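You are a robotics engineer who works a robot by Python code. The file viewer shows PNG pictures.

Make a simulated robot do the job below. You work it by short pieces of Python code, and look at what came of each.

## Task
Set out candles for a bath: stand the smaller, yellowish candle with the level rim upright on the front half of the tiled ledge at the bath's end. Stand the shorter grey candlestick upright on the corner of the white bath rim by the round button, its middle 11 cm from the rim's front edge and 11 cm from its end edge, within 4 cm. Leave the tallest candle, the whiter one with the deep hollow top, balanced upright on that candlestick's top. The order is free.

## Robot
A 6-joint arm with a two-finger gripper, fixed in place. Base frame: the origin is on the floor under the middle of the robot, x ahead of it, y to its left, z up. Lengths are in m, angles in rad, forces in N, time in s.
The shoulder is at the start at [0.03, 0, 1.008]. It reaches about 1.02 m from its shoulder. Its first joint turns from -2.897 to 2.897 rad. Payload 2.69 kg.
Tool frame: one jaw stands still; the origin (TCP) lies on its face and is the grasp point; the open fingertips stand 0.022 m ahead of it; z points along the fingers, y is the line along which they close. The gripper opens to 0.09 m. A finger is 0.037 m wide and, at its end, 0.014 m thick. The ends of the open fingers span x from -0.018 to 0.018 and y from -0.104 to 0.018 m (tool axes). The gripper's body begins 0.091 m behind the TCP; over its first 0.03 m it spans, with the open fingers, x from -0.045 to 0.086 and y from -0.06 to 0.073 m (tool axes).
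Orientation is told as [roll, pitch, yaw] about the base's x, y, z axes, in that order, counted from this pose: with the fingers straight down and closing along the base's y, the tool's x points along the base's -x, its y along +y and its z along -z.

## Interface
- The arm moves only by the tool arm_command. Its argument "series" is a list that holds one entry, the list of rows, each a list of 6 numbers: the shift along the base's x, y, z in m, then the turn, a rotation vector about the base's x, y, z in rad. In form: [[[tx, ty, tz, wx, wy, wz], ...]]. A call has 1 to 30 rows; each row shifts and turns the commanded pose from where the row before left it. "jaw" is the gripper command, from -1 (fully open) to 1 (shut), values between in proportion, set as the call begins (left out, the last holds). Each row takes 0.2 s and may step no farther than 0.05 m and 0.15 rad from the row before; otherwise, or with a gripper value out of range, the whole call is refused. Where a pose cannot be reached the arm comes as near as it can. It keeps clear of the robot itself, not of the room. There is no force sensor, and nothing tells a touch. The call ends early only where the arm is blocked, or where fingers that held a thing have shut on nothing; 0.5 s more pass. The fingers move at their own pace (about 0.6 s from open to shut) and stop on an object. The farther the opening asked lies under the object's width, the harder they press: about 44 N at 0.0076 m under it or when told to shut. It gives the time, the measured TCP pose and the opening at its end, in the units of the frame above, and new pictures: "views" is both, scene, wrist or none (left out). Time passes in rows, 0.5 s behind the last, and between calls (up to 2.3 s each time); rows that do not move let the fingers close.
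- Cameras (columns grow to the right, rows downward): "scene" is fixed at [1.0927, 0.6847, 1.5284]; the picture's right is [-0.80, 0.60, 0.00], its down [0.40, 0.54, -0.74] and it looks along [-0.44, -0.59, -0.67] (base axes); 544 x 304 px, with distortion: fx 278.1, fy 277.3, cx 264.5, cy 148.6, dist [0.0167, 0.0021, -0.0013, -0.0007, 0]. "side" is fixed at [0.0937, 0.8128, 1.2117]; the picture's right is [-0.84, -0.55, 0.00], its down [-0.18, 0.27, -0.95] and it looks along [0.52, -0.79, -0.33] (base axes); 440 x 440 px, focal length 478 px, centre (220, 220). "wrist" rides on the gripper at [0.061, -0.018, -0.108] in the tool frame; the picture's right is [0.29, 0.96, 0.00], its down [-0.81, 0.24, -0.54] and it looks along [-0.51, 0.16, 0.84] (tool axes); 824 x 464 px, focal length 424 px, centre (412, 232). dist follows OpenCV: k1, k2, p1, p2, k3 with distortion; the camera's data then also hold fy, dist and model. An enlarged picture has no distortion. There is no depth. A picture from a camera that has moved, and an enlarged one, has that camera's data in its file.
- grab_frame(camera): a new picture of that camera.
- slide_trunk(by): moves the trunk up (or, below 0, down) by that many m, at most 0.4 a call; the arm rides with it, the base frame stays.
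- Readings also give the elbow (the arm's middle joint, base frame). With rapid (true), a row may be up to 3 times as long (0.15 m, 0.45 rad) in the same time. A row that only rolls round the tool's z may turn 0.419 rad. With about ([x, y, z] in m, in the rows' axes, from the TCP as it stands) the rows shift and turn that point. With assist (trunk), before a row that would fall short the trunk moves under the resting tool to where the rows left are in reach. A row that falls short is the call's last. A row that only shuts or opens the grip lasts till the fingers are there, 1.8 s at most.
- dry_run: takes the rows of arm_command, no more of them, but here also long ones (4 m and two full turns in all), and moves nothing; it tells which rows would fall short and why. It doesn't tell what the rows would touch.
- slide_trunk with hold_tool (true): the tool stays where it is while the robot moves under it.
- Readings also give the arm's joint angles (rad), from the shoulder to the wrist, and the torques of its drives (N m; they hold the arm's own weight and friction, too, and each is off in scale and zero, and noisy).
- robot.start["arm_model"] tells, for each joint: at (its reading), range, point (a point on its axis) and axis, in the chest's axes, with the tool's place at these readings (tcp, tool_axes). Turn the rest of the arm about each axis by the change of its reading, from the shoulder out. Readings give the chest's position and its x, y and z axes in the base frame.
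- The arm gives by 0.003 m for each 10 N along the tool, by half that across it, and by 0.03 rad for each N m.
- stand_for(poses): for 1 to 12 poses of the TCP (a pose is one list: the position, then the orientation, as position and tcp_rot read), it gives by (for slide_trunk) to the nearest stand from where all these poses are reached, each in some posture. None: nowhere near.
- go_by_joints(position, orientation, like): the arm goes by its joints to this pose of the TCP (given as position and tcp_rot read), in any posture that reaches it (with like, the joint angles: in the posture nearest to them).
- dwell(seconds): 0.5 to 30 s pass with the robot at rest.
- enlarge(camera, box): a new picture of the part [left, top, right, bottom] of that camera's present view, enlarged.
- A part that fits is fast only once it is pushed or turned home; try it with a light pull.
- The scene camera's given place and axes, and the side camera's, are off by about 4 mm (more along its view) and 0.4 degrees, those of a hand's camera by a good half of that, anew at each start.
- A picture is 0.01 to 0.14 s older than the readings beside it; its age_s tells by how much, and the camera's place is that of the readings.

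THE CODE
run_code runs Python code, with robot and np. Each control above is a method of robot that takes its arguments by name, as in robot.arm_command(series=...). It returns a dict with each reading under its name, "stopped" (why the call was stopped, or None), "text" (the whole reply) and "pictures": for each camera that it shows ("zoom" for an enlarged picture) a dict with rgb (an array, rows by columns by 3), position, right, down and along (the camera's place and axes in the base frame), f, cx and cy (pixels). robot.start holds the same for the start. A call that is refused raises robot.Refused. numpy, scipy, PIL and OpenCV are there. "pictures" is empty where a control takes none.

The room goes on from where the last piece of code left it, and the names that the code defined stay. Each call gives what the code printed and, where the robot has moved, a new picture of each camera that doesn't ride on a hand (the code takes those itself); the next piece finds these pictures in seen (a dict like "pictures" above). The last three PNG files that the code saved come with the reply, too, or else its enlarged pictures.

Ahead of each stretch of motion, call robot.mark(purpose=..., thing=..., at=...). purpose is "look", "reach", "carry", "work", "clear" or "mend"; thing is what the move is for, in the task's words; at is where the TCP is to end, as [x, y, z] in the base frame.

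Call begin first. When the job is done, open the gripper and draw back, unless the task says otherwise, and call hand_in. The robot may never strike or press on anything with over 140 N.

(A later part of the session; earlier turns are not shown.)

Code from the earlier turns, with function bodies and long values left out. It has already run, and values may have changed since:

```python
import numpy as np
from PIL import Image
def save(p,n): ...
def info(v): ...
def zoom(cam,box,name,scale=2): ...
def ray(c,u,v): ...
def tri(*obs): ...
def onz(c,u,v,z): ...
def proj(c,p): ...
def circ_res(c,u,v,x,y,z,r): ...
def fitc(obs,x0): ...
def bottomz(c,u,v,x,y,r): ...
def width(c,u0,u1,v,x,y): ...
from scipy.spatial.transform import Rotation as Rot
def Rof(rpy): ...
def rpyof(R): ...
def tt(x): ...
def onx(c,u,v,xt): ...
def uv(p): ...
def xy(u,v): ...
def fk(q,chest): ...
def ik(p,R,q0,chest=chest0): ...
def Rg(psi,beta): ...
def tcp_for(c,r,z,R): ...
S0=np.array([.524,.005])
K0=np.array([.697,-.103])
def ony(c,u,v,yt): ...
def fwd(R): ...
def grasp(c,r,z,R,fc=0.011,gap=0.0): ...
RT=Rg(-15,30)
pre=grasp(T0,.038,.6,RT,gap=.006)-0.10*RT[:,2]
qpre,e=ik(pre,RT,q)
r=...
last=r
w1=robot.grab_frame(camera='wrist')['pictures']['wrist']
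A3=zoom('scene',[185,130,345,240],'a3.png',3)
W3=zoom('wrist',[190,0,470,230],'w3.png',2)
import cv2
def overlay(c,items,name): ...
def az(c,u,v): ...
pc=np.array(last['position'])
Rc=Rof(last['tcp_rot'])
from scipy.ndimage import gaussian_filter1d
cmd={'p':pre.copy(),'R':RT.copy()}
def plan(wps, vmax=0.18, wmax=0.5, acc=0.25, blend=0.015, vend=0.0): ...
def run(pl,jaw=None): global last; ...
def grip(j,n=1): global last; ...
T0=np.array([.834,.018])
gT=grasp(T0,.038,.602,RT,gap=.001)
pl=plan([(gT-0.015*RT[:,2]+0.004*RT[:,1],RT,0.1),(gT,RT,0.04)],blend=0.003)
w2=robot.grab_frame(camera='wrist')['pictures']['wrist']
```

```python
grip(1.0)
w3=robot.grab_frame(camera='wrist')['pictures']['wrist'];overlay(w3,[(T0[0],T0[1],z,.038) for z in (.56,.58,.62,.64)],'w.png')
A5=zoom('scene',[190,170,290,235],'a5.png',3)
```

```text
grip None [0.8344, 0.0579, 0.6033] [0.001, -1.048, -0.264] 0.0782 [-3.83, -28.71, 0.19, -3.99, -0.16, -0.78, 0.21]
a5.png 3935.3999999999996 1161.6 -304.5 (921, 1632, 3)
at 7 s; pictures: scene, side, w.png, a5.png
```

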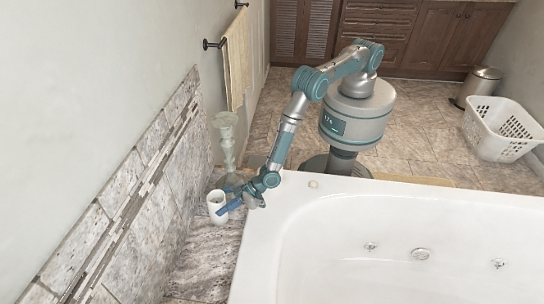

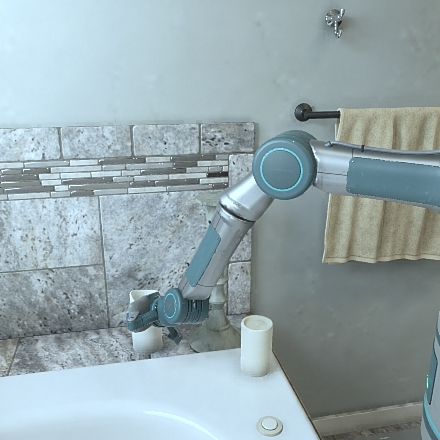

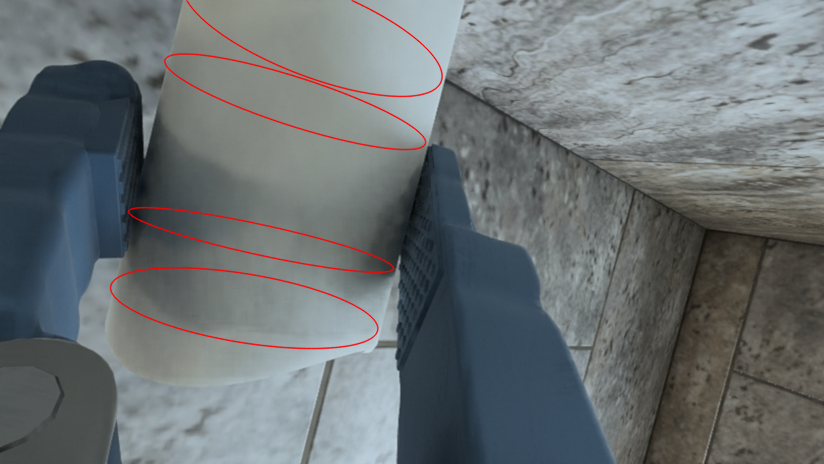

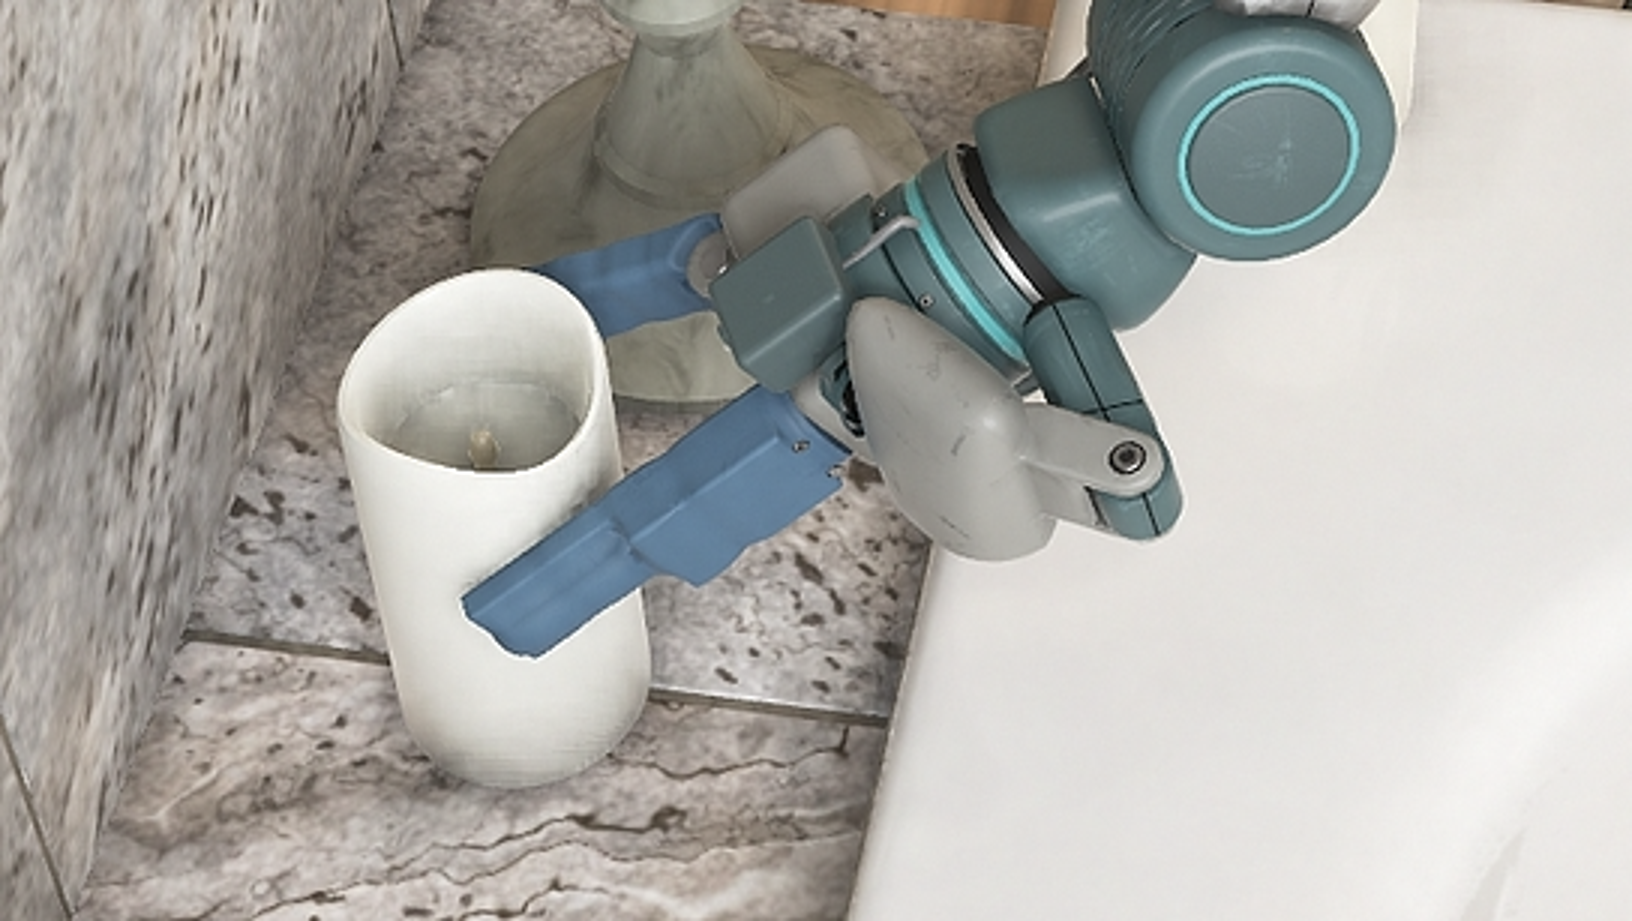

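```python
def qpath(pl,q0=None):
    qq=np.array(last['joint angles'] if q0 is None else q0);out=[]
    for p,R in pl[1]:
        qq,e=ik(p,R,qq,np.array(last['chest position']));out.append(qq)
    return np.array(out)
RP=Rg(-22,30)
putT=grasp(K0,.038,.894+.103,RP)
robot.mark(purpose='carry',thing='tallest candle',at=[float(a) for a in putT])
run(plan([(gT+[0,0,0.06],RT)],vmax=0.12))
w4=robot.grab_frame(camera='wrist')['pictures']['wrist'];overlay(w4,[(T0[0],T0[1],z+.06,.038) for z in (.56,.58,.62,.64)],'w.png')
B6=zoom('side',[90,240,220,370],'b6.png',2)
hov=putT+[0,0,0.02]
pl=plan([(np.r_[gT[:2]+[-0.02,0],1.035],Rg(-18,30)),(np.r_[putT[:2],1.04],RP),(hov,RP,0.06)],vmax=0.2,blend=0.015)
Q=qpath(pl);print(len(pl[0]))
for (p,R),qq in zip(pl[1],Q):
    c=p-.038*R[:,1]+.011*fwd(R)
    print(p,qq,'candle-stick gap',round(np.linalg.norm(c[:2]-K0)-.091,3),'bottom',round(p[2]-.103,3))
```

```text
5 rows; stopped None pos [0.8342, 0.0591, 0.6622] err [0.0007 0.0006 0.0002] rot [0.01, -1.047, -0.27] w 0.0782 
 q [-0.183, 1.258, 0.0, 1.388, 0.688, -0.625, -0.349] tau [-3.45, -33.6, 0.24, -6.84, -0.41, -2.22, 0.07]
b6.png 3232.4 880.0 -135.4 (880, 880, 3)
19
[0.8335 0.0585 0.662 ] [-0.1831  1.2686  0.      1.3743  0.6953 -0.6217 -0.3619] candle-stick gap 0.093 bottom 0.559
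[0.8332 0.0585 0.6666] [-0.1834  1.2583  0.      1.3824  0.6986 -0.6202 -0.365 ] candle-stick gap 0.092 bottom 0.564
[0.8325 0.0585 0.6804] [-0.1842  1.2275  0.      1.4057  0.7092 -0.6154 -0.3751] candle-stick gap 0.092 bottom 0.577
[0.8312 0.0585 0.7035] [-0.1856  1.1772 -0.      1.4411  0.7297 -0.6056 -0.3952] candle-stick gap 0.091 bottom 0.6
[0.8295 0.0585 0.7357] [-0.1875  1.1086  0.      1.4838  0.7646 -0.5889 -0.4307] candle-stick gap 0.089 bottom 0.633
[0.8275 0.0585 0.7739] [-0.1897  1.0301  0.      1.5247  0.8165 -0.5654 -0.485 ] candle-stick gap 0.088 bottom 0.671
[0.8254 0.0585 0.8123] [-0.192   0.9545  0.      1.5555  0.8822 -0.539  -0.5547] candle-stick gap 0.086 bottom 0.709
[0.8234 0.0585 0.8507] [-0.1943  0.8824 -0.      1.5763  0.9639 -0.5117 -0.6421] candle-stick gap 0.084 bottom 0.748
[0.8213 0.0585 0.889 ] [-0.1966  0.814  -0.      1.5871  1.0643 -0.4855 -0.7498] candle-stick gap 0.083 bottom 0.786
[0.8192 0.0585 0.9274] [-0.1989  0.7499 -0.      1.5881  1.1852 -0.4631 -0.8794] candle-stick gap 0.081 bottom 0.824
[0.8172 0.0585 0.9658] [-0.2012  0.6906 -0.      1.5794  1.3263 -0.4474 -1.0308] candle-stick gap 0.08 bottom 0.863
[0.8151 0.0584 1.0041] [-0.2034  0.6365 -0.      1.5611  1.4834 -0.4414 -1.1995] candle-stick gap 0.078 bottom 0.901
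[0.8025 0.0465 1.0343] [-0.1912  0.5704 -0.      1.5884  1.5649 -0.4385 -1.2903] candle-stick gap 0.06 bottom 0.931
[0.7765 0.0183 1.0366] [-0.1556  0.505   0.      1.6945  1.4637 -0.425  -1.1911] candle-stick gap 0.022 bottom 0.934
[ 0.7505 -0.0099  1.0378] [-0.1161  0.4446 -0.      1.7926  1.3593 -0.4125 -1.0922] candle-stick gap -0.017 bottom 0.935
[ 0.7284 -0.0339  1.0388] [-0.0789  0.3956 -0.      1.8698  1.2706 -0.402  -1.0117] candle-stick gap -0.05 bottom 0.936
[ 0.7125 -0.0512  1.0384] [-0.0501  0.3632 -0.      1.9228  1.2006 -0.3952 -0.9491] candle-stick gap -0.074 bottom 0.935
[ 0.704  -0.0604  1.0321] [-0.0339  0.3554 -0.      1.9559  1.1302 -0.3977 -0.8807] candle-stick gap -0.087 bottom 0.929
[ 0.7015 -0.0631  1.0216] [-0.0289  0.3663 -0.      1.9734  1.0659 -0.4084 -0.8133] candle-stick gap -0.09 bottom 0.919
[ 0.701  -0.0636  1.017 ] [-0.028   0.3725  0.      1.9789  1.0418 -0.4138 -0.7874] candle-stick gap -0.091 bottom 0.914
at 9 s; pictures: scene, side, w.png, b6.png
```

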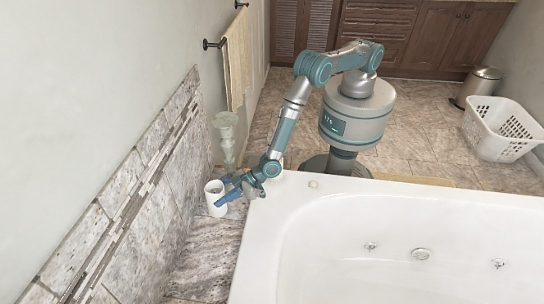

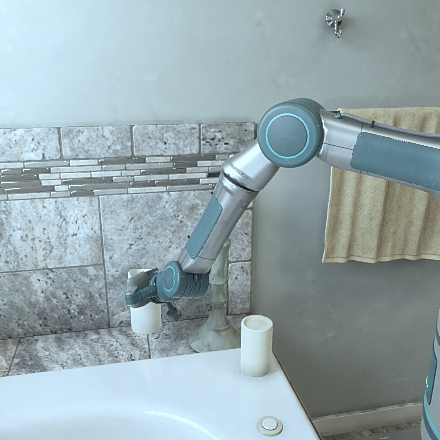

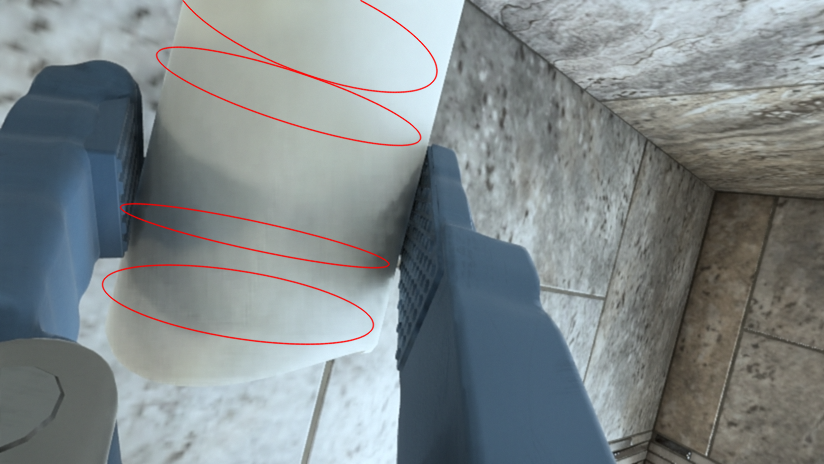

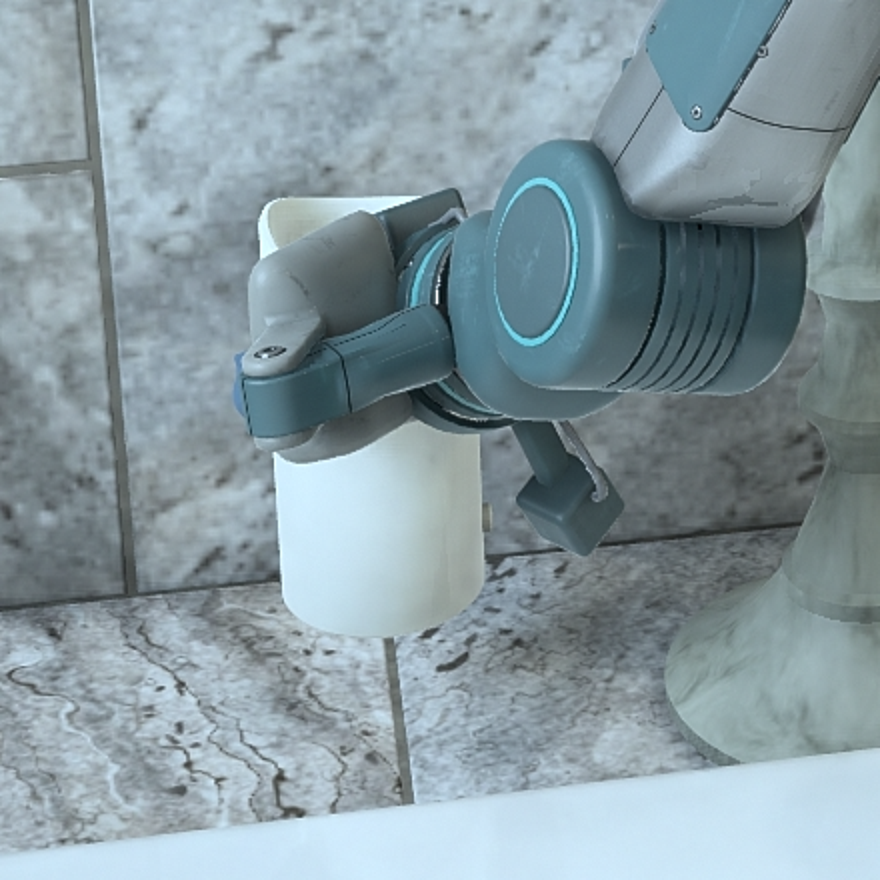

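```python
print(robot.dry_run(series=[pl[0]])['text'])
run(pl)
w5=robot.grab_frame(camera='wrist')['pictures']['wrist'];save(w5,'w.png')
A7=zoom('scene',[185,70,265,135],'a7.png',3)
B7=zoom('side',[165,115,270,220],'b7.png',2)
```

```text
every row is in reach
19 rows; stopped None pos [0.7005, -0.0658, 1.0184] err [-0.0005 -0.0022  0.0014] rot [-0.003, -1.05, -0.38] w 0.0782 
 q [-0.024, 0.363, 0.0, 1.984, 1.026, -0.412, -0.777] tau [-2.97, -21.75, 0.34, -9.8, -0.54, -1.61, 0.02]
a7.png 3940.2000000000003 1374.3000000000002 1113.6 (921, 1632, 3)
b7.png 4002.0 461.0 880.0 (880, 880, 3)
at 13 s; pictures: scene, side, w.png, a7.png, b7.png
```

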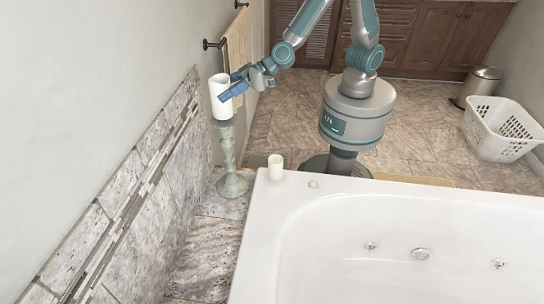

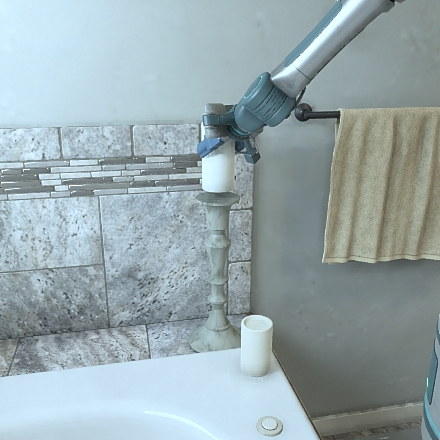

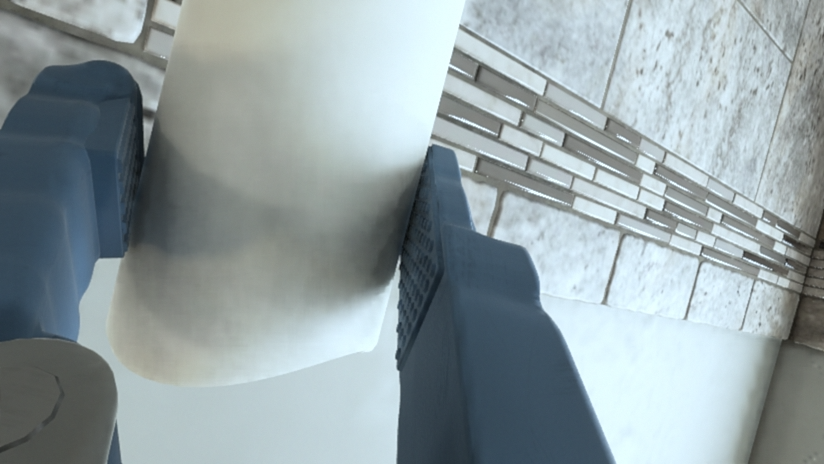

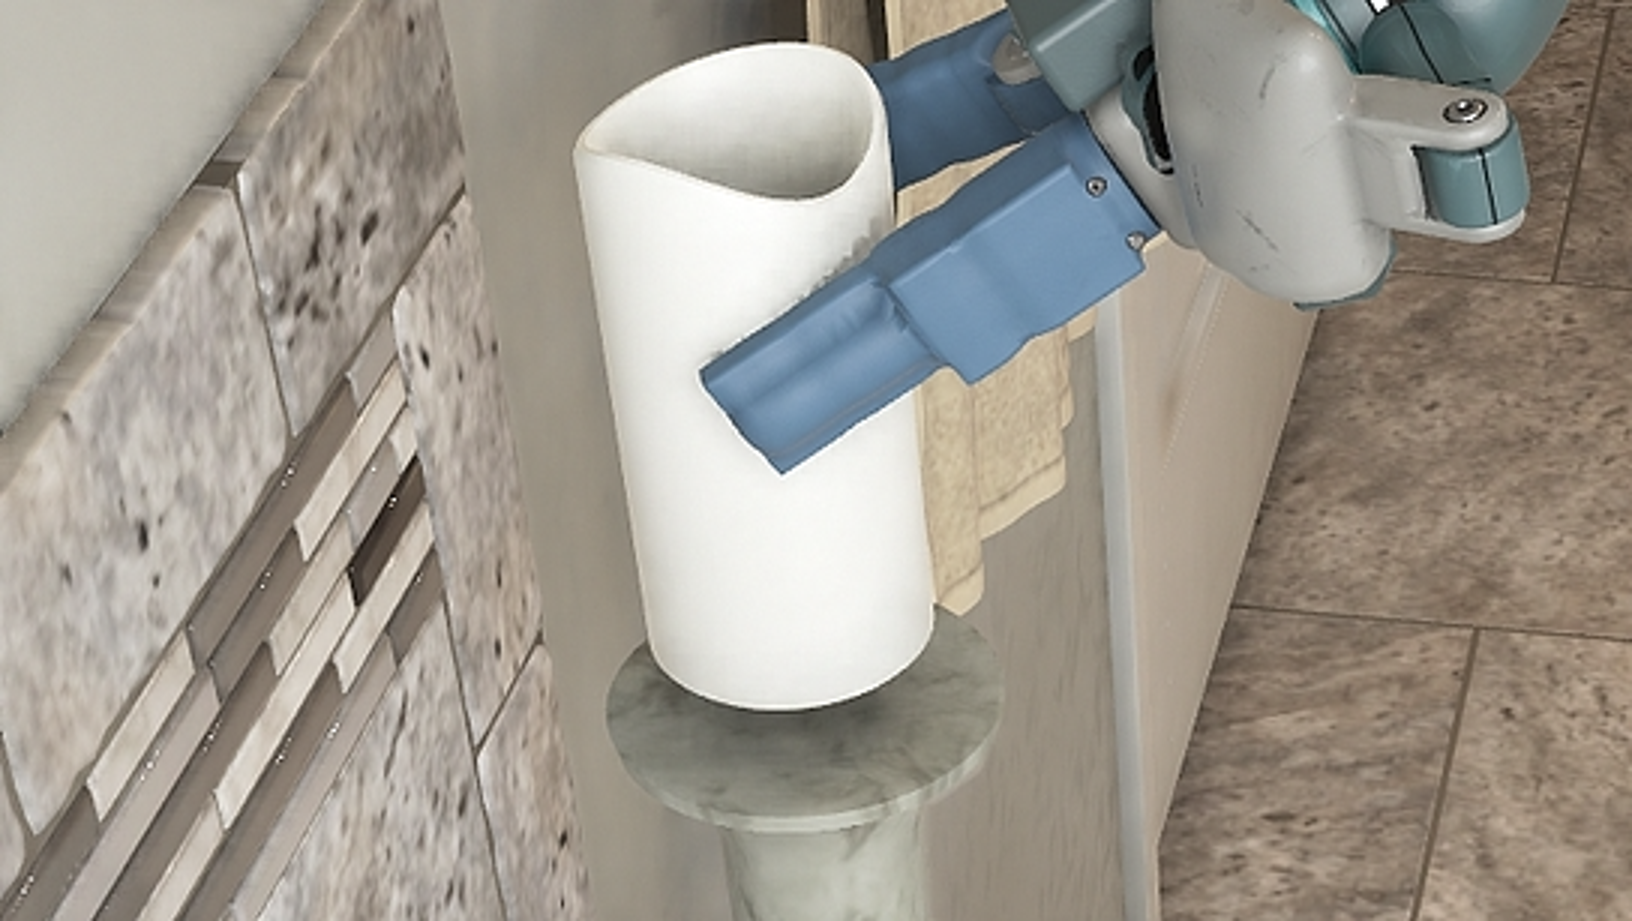

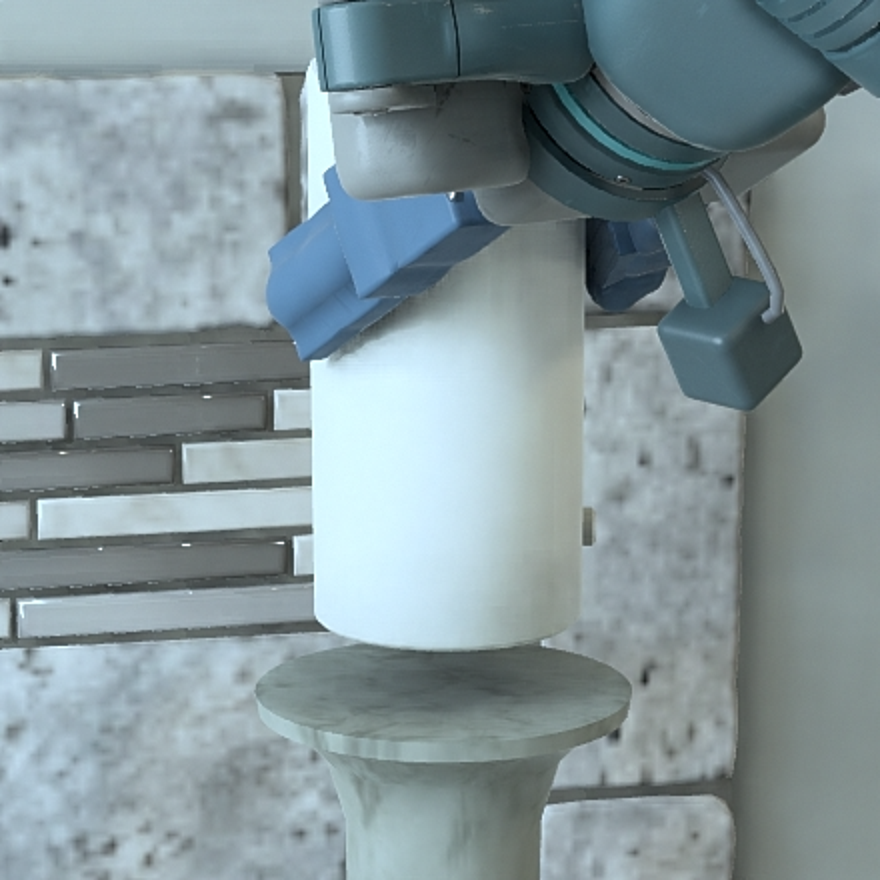

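```python
def axis2(ca,pa,cb,pb):
    # centre from silhouette tangents in two cameras
    L=[]
    for c,pp in ((ca,pa),(cb,pb)):
        a0,a1=az(c,*pp[0]),az(c,*pp[1]);L.append((np.array(c['position'][:2]),(a0+a1)/2,abs(a0-a1)/2))
    A=np.array([[np.cos(L[0][1]),-np.cos(L[1][1])],[np.sin(L[0][1]),-np.sin(L[1][1])]]);t=np.linalg.solve(A,L[1][0]-L[0][0])
    return L[0][0]+t[0]*np.array([np.cos(L[0][1]),np.sin(L[0][1])]),t*np.sin([L[0][2],L[1][2]])
cb,rb=axis2(A7,[(645,620),(933,600)],B7,[(313,600),(581,600)]);print('candle low',cb,rb)
ct,rt=axis2(A7,[(577,190),(894,195)],B7,[(310,370),(584,370)]);print('candle up',ct,rt)
ks,rk=axis2(A7,[(607,718),(1004,695)],B7,[(255,691),(632,691)]);print('disc',ks,rk)
print('A',bottomz(A7,795,712,*cb,.037),bottomz(A7,810,817,*ks,rk[0]))
print('B',bottomz(B7,447,651,*cb,.037),bottomz(B7,443,742,*ks,rk[1]))
```

```text
candle low [ 0.6979 -0.1046] [0.038 0.038]
candle up [ 0.6983 -0.1054] [0.0382 0.0381]
disc [ 0.6974 -0.1021] [0.0533 0.0537]
A 0.9180883831209484 0.8974739402884331
B 0.9135229663398985 0.8931791896900311
at 13 s; pictures: none, as the robot has not moved
```

```python
tgt=cmd['p']+[-0.0003,0.002,-0.0212]
run(plan([(tgt,RP)],vmax=0.03,acc=0.08))
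B8=zoom('side',[165,115,270,220],'b8.png',2)
A8=zoom('scene',[185,70,265,135],'a8.png',3)
```

```text
6 rows; stopped None pos [0.7002, -0.0615, 0.9985] err [-0.0005  0.0001  0.0027] rot [-0.006, -1.055, -0.376] w 0.0782 
 q [-0.031, 0.398, 0.0, 2.002, 0.935, -0.449, -0.675] tau [-2.6, -18.63, 0.27, -6.72, -0.34, -0.87, 0.1]
b8.png 4002.0 461.0 880.0 (880, 880, 3)
a8.png 3940.2000000000003 1374.3000000000002 1113.6 (921, 1632, 3)
at 15 s; pictures: scene, side, b8.png, a8.png
```

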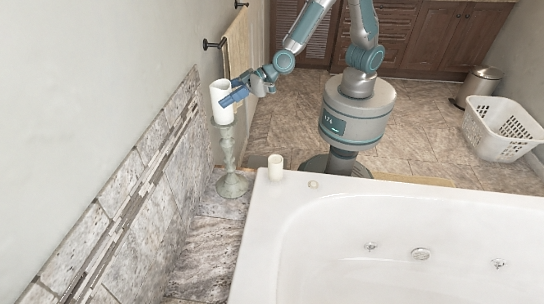

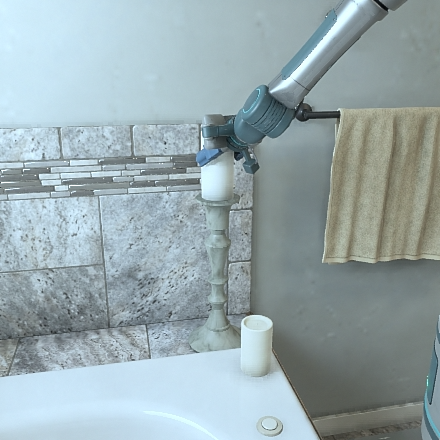

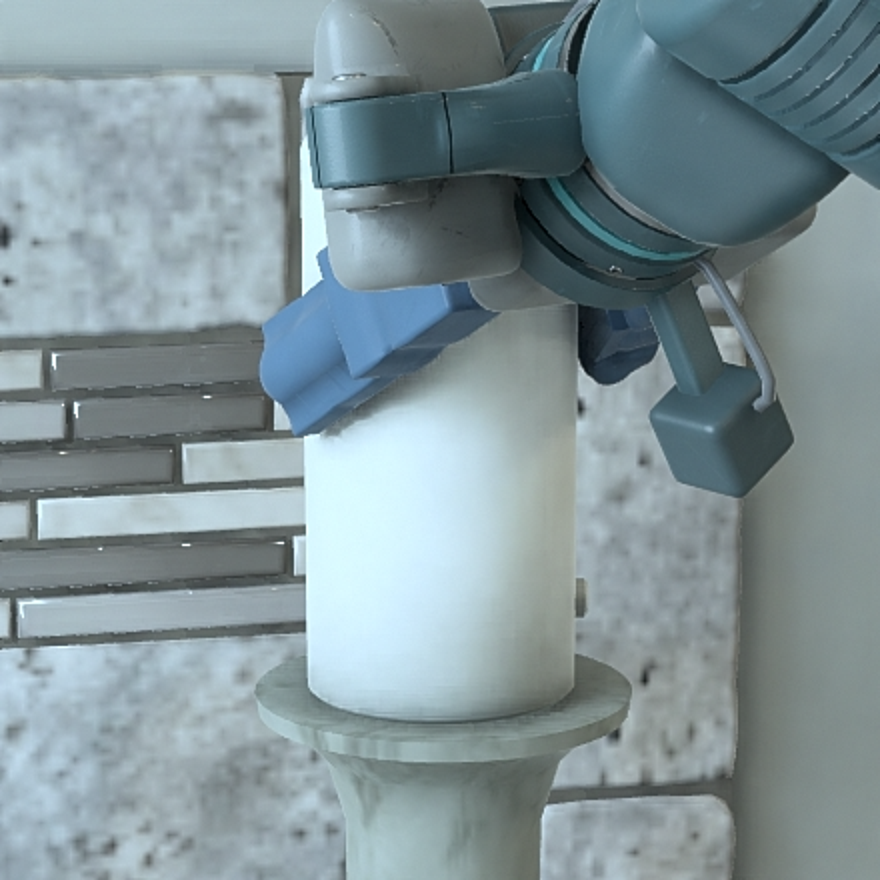

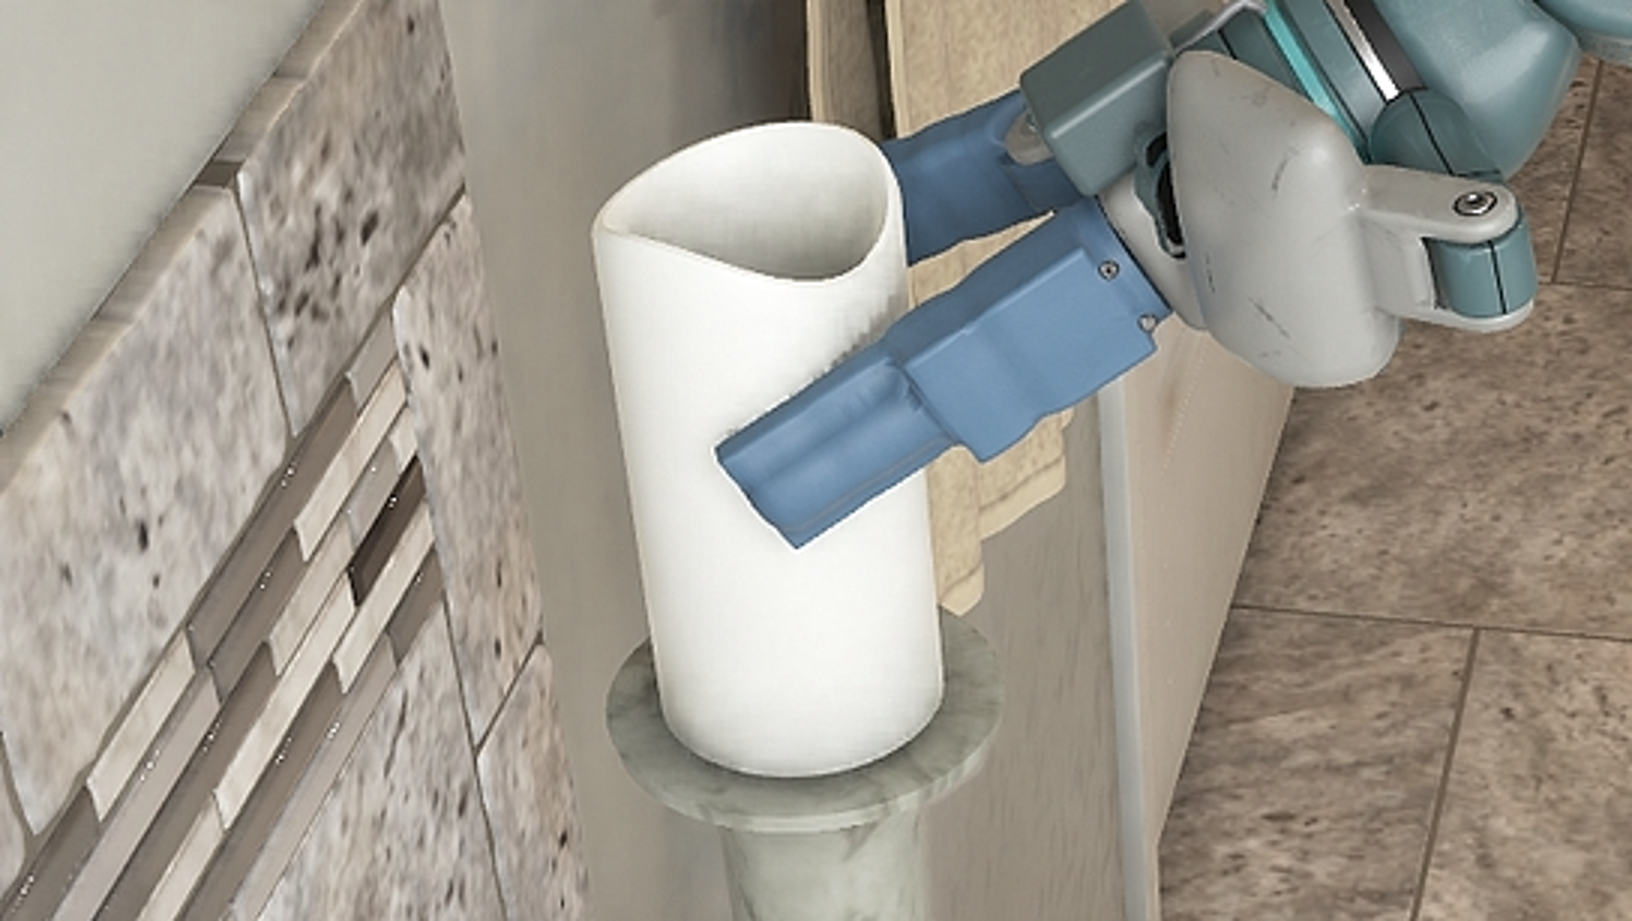

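```python
back=cmd['p']+0.005*RP[:,1]-0.09*fwd(RP)
robot.mark(purpose='clear',thing='tallest candle',at=[float(a) for a in back])
grip(-1.0)
w6=robot.grab_frame(camera='wrist')['pictures']['wrist'];overlay(w6,[(ks[0],ks[1],z,.038) for z in (.975,1.015)],'w.png')
pl1=plan([(cmd['p']+0.004*RP[:,1]-0.003*fwd(RP),RP,0.025),(back,RP,0.12)],blend=0.002)
print(np.array(pl1[0])[:,:3])
RS=Rg(-28,30);gS=grasp(S0,.0342,.634,RS,fc=0.009,gap=0.001);preS=gS+0.007*RS[:,1]-0.085*RS[:,2]
sv=dict(cmd);cmd['p']=back
pl2=plan([(preS-0.01*fwd(RS)+[0,0,0.05],RS),(preS,RS)],vmax=0.2,blend=0.02);cmd.update(sv)
for (p,R),qq in zip(pl2[1],qpath(pl2)): print(p,qq)
print(robot.dry_run(series=[pl1[0]+pl2[0]])['text'])
```

```text
grip None [0.7012, -0.0624, 0.9956] [0.001, -1.046, -0.38] 0.0901 [-2.37, -20.57, 0.22, -7.44, -0.13, -1.15, 0.15]
[[-0.0011  0.0033  0.    ]
 [-0.0066  0.0042  0.    ]
 [-0.0157  0.0066  0.    ]
 [-0.0211  0.0088  0.    ]
 [-0.0201  0.0084  0.    ]
 [-0.0127  0.0053  0.    ]
 [-0.0042  0.0018 -0.    ]]
[ 0.6192 -0.0233  0.9958] [-0.1377  0.2638 -0.      2.2288  0.9703 -0.5509 -0.6139]
[ 0.617  -0.0218  0.992 ] [-0.1429  0.268  -0.      2.2369  0.963  -0.5612 -0.599 ]
[ 0.6104 -0.0172  0.9808] [-0.1587  0.2815 -0.      2.2606  0.9432 -0.5923 -0.5559]
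[ 0.5994 -0.0096  0.962 ] [-0.186   0.3075 -0.      2.2974  0.9173 -0.6447 -0.4882]
[0.5841 0.001  0.9357] [-0.2262  0.3512 -0.      2.3432  0.8932 -0.7188 -0.4   ]
[0.5659 0.0137 0.9045] [-0.2772  0.4139 -0.      2.3882  0.88   -0.8057 -0.3012]
[0.5476 0.0264 0.8732] [-0.3319  0.4882  0.      2.4225  0.881  -0.8894 -0.2057]
[0.5293 0.039  0.8419] [-0.3902  0.5722 -0.      2.4451  0.8944 -0.9664 -0.1122]
[0.5111 0.0517 0.8105] [-0.4521  0.6639 -0.      2.4554  0.9189 -1.0335 -0.0209]
[0.4928 0.0644 0.7792] [-0.5173  0.7604 -0.      2.4531  0.9533 -1.0879  0.0673]
[0.4751 0.0767 0.7477] [-0.5837  0.8596  0.      2.4375  0.9941 -1.1275  0.1501]
[0.4664 0.0831 0.7176] [-0.6181  0.9524  0.      2.4048  1.0099 -1.1535  0.2104]
[0.4679 0.0826 0.6946] [-0.6144  1.0203 -0.      2.3684  0.9961 -1.1709  0.239 ]
[0.4701 0.0814 0.681 ] [-0.6076  1.0593  0.      2.3443  0.9848 -1.1804  0.2515]
[0.4709 0.081  0.6765] [-0.6052  1.0722 -0.      2.3359  0.9811 -1.1835  0.2551]
every row is in reach
at 15 s; pictures: scene, side, w.png
```

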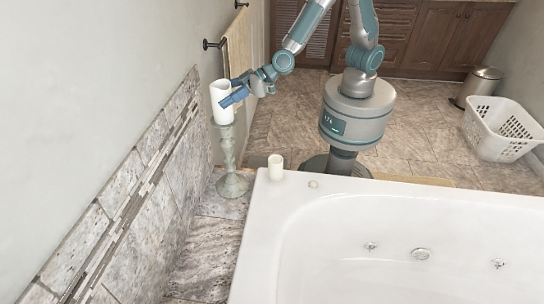

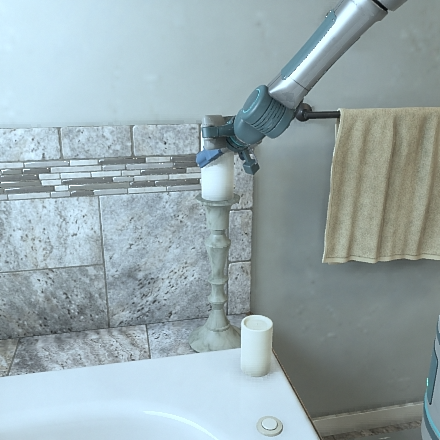

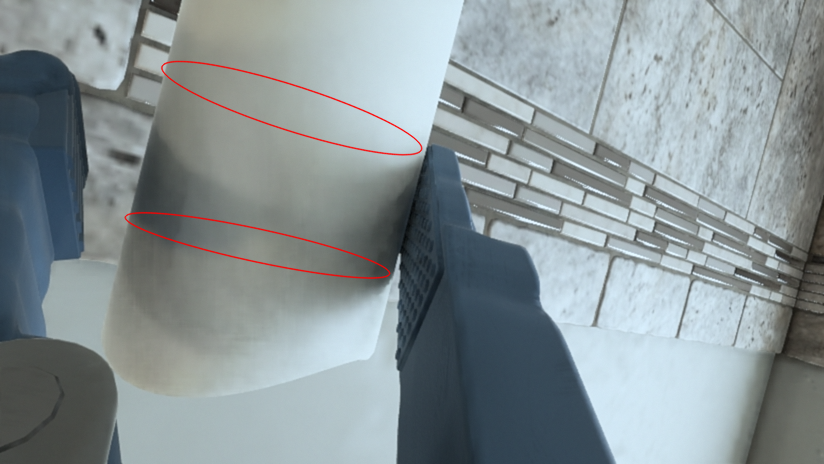

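```python
r=run(pl1)
if r['stopped'] is None:
    robot.mark(purpose='reach',thing='smaller, yellowish candle',at=[float(a) for a in gS])
    run(pl2)
w7=robot.grab_frame(camera='wrist')['pictures']['wrist'];overlay(w7,[(S0[0],S0[1],z,.0342) for z in (.6,.63,.662)],'w.png')
W7=zoom('wrist',[190,0,470,230],'w7.png',2);overlay(W7,[(S0[0],S0[1],z,.0342) for z in (.6,.63,.662)],'w7.png')
```

```text
7 rows; stopped None pos [0.6202, -0.0245, 0.9949] err [ 0.001  -0.0012 -0.0009] rot [0.0, -1.048, -0.38] w 0.0901 
 q [-0.131, 0.257, 0.0, 2.234, 0.956, -0.545, -0.607] tau [-3.11, -16.51, 0.24, -6.49, -0.22, -1.08, 0.13]
14 rows; stopped None pos [0.4703, 0.0804, 0.6769] err [-0.0006 -0.0006  0.0004] rot [-0.007, -1.043, -0.481] w 0.0901 
 q [-0.602, 1.068, 0.0, 2.346, 0.974, -1.187, 0.26] tau [-3.0, -21.89, 0.25, 2.74, 0.38, -1.24, 0.18]
w7.png 1709.8 1154.8 936.0 (928, 1648, 3)
at 20 s; pictures: scene, side, w.png, w7.png
```

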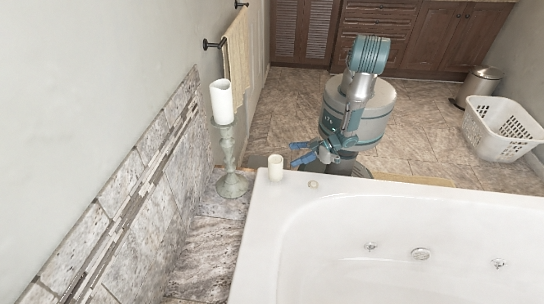

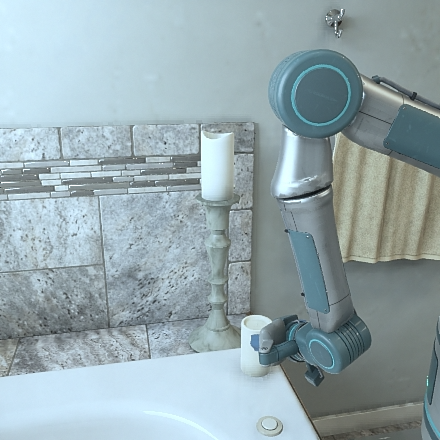

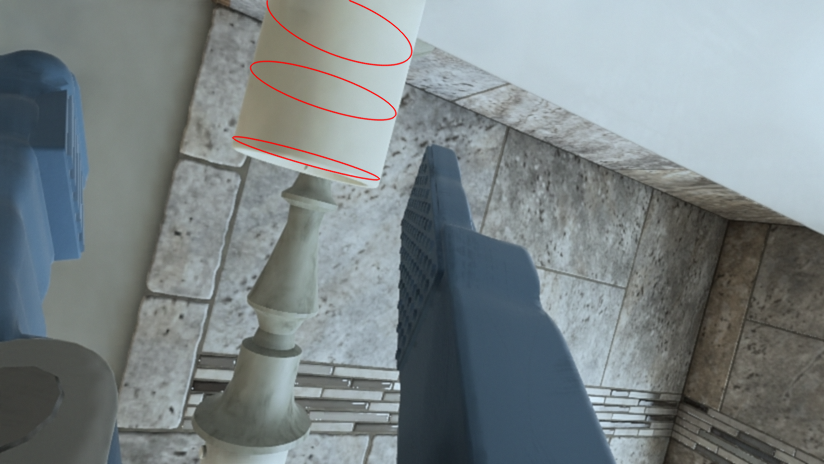

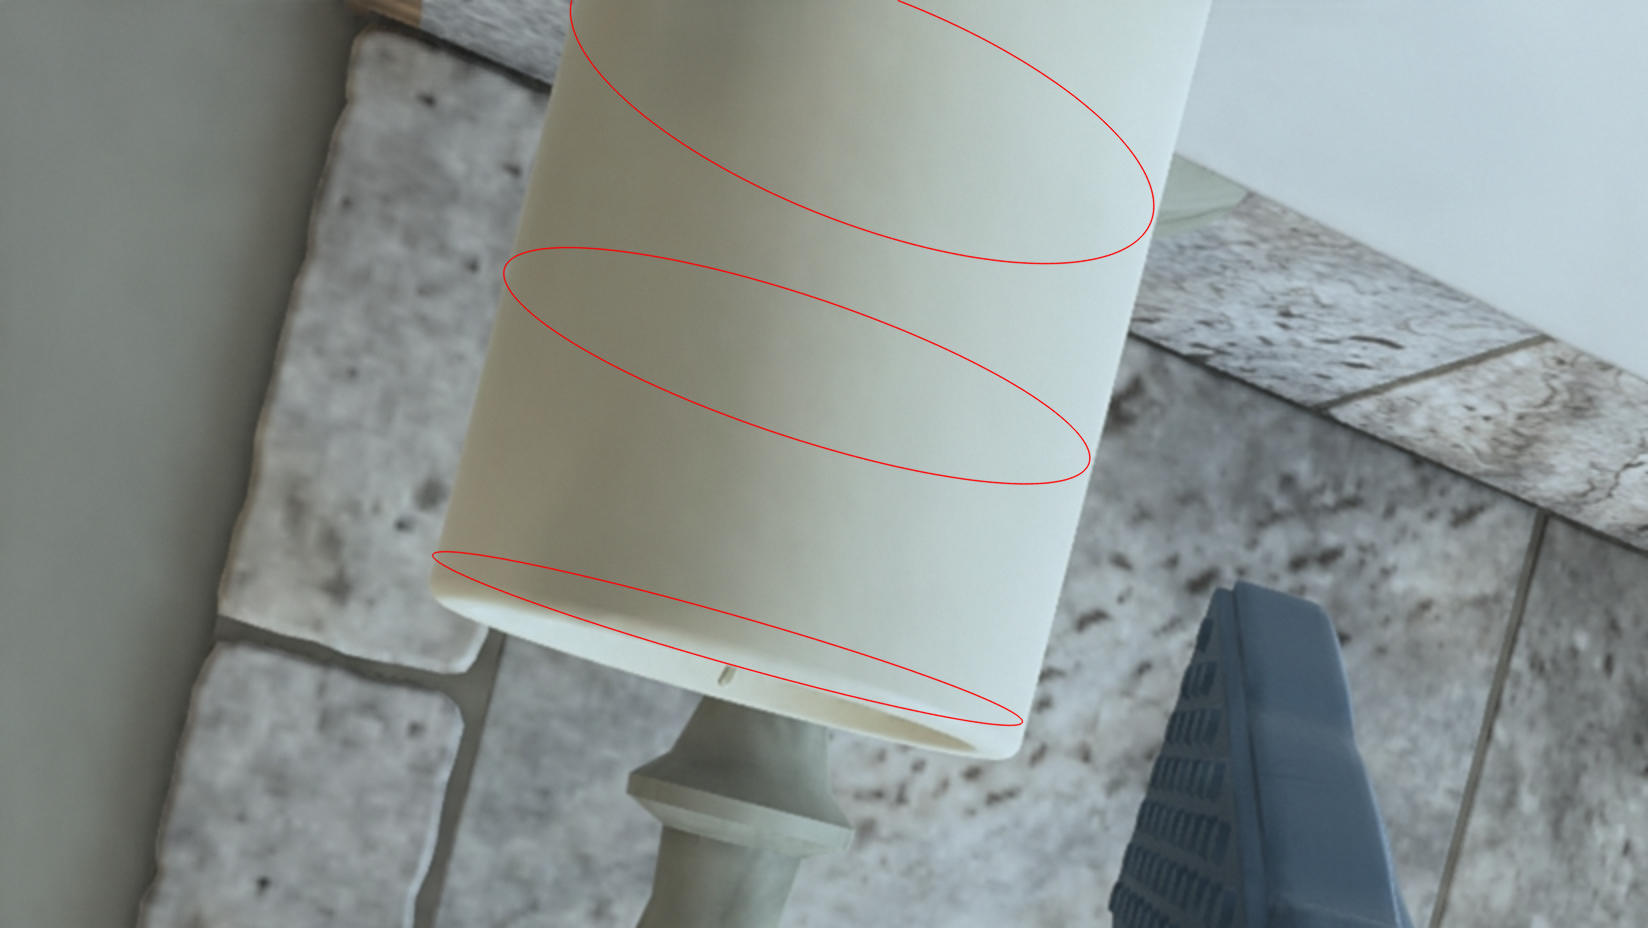

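```python
gS=grasp(S0,.0342,.634,RS,fc=0.009,gap=0.0015)
r=run(plan([(gS-0.015*RS[:,2]+0.004*RS[:,1],RS,0.1),(gS,RS,0.04)],blend=0.003))
w8=robot.grab_frame(camera='wrist')['pictures']['wrist'];overlay(w8,[(S0[0],S0[1],z,.0342) for z in (.6,.63,.662)],'w8.png')
if r['stopped'] is None and np.linalg.norm(np.array(r['position'])-gS)<0.003:
    grip(1.0)
w9=robot.grab_frame(camera='wrist')['pictures']['wrist'];overlay(w9,[(S0[0],S0[1],z,.0342) for z in (.6,.63,.662)],'w9.png')
A9=zoom('scene',[240,135,340,191],'a9.png',3)
```

```text
8 rows; stopped None pos [0.5328, 0.0412, 0.634] err [-0.      0.0005  0.    ] rot [-0.005, -1.044, -0.478] w 0.0901 
 q [-0.405, 1.169, 0.0, 2.19, 0.812, -1.19, 0.18] tau [-3.46, -23.12, 0.2, 2.02, 0.29, -1.45, 0.22]
grip None [0.5325, 0.0416, 0.6345] [0.002, -1.048, -0.491] 0.0651 [-3.27, -22.48, 0.17, 1.46, 0.14, -1.22, 0.15]
a9.png 4541.4 399.90000000000003 225.0 (921, 1632, 3)
at 24 s; pictures: scene, side, w8.png, w9.png, a9.png
```

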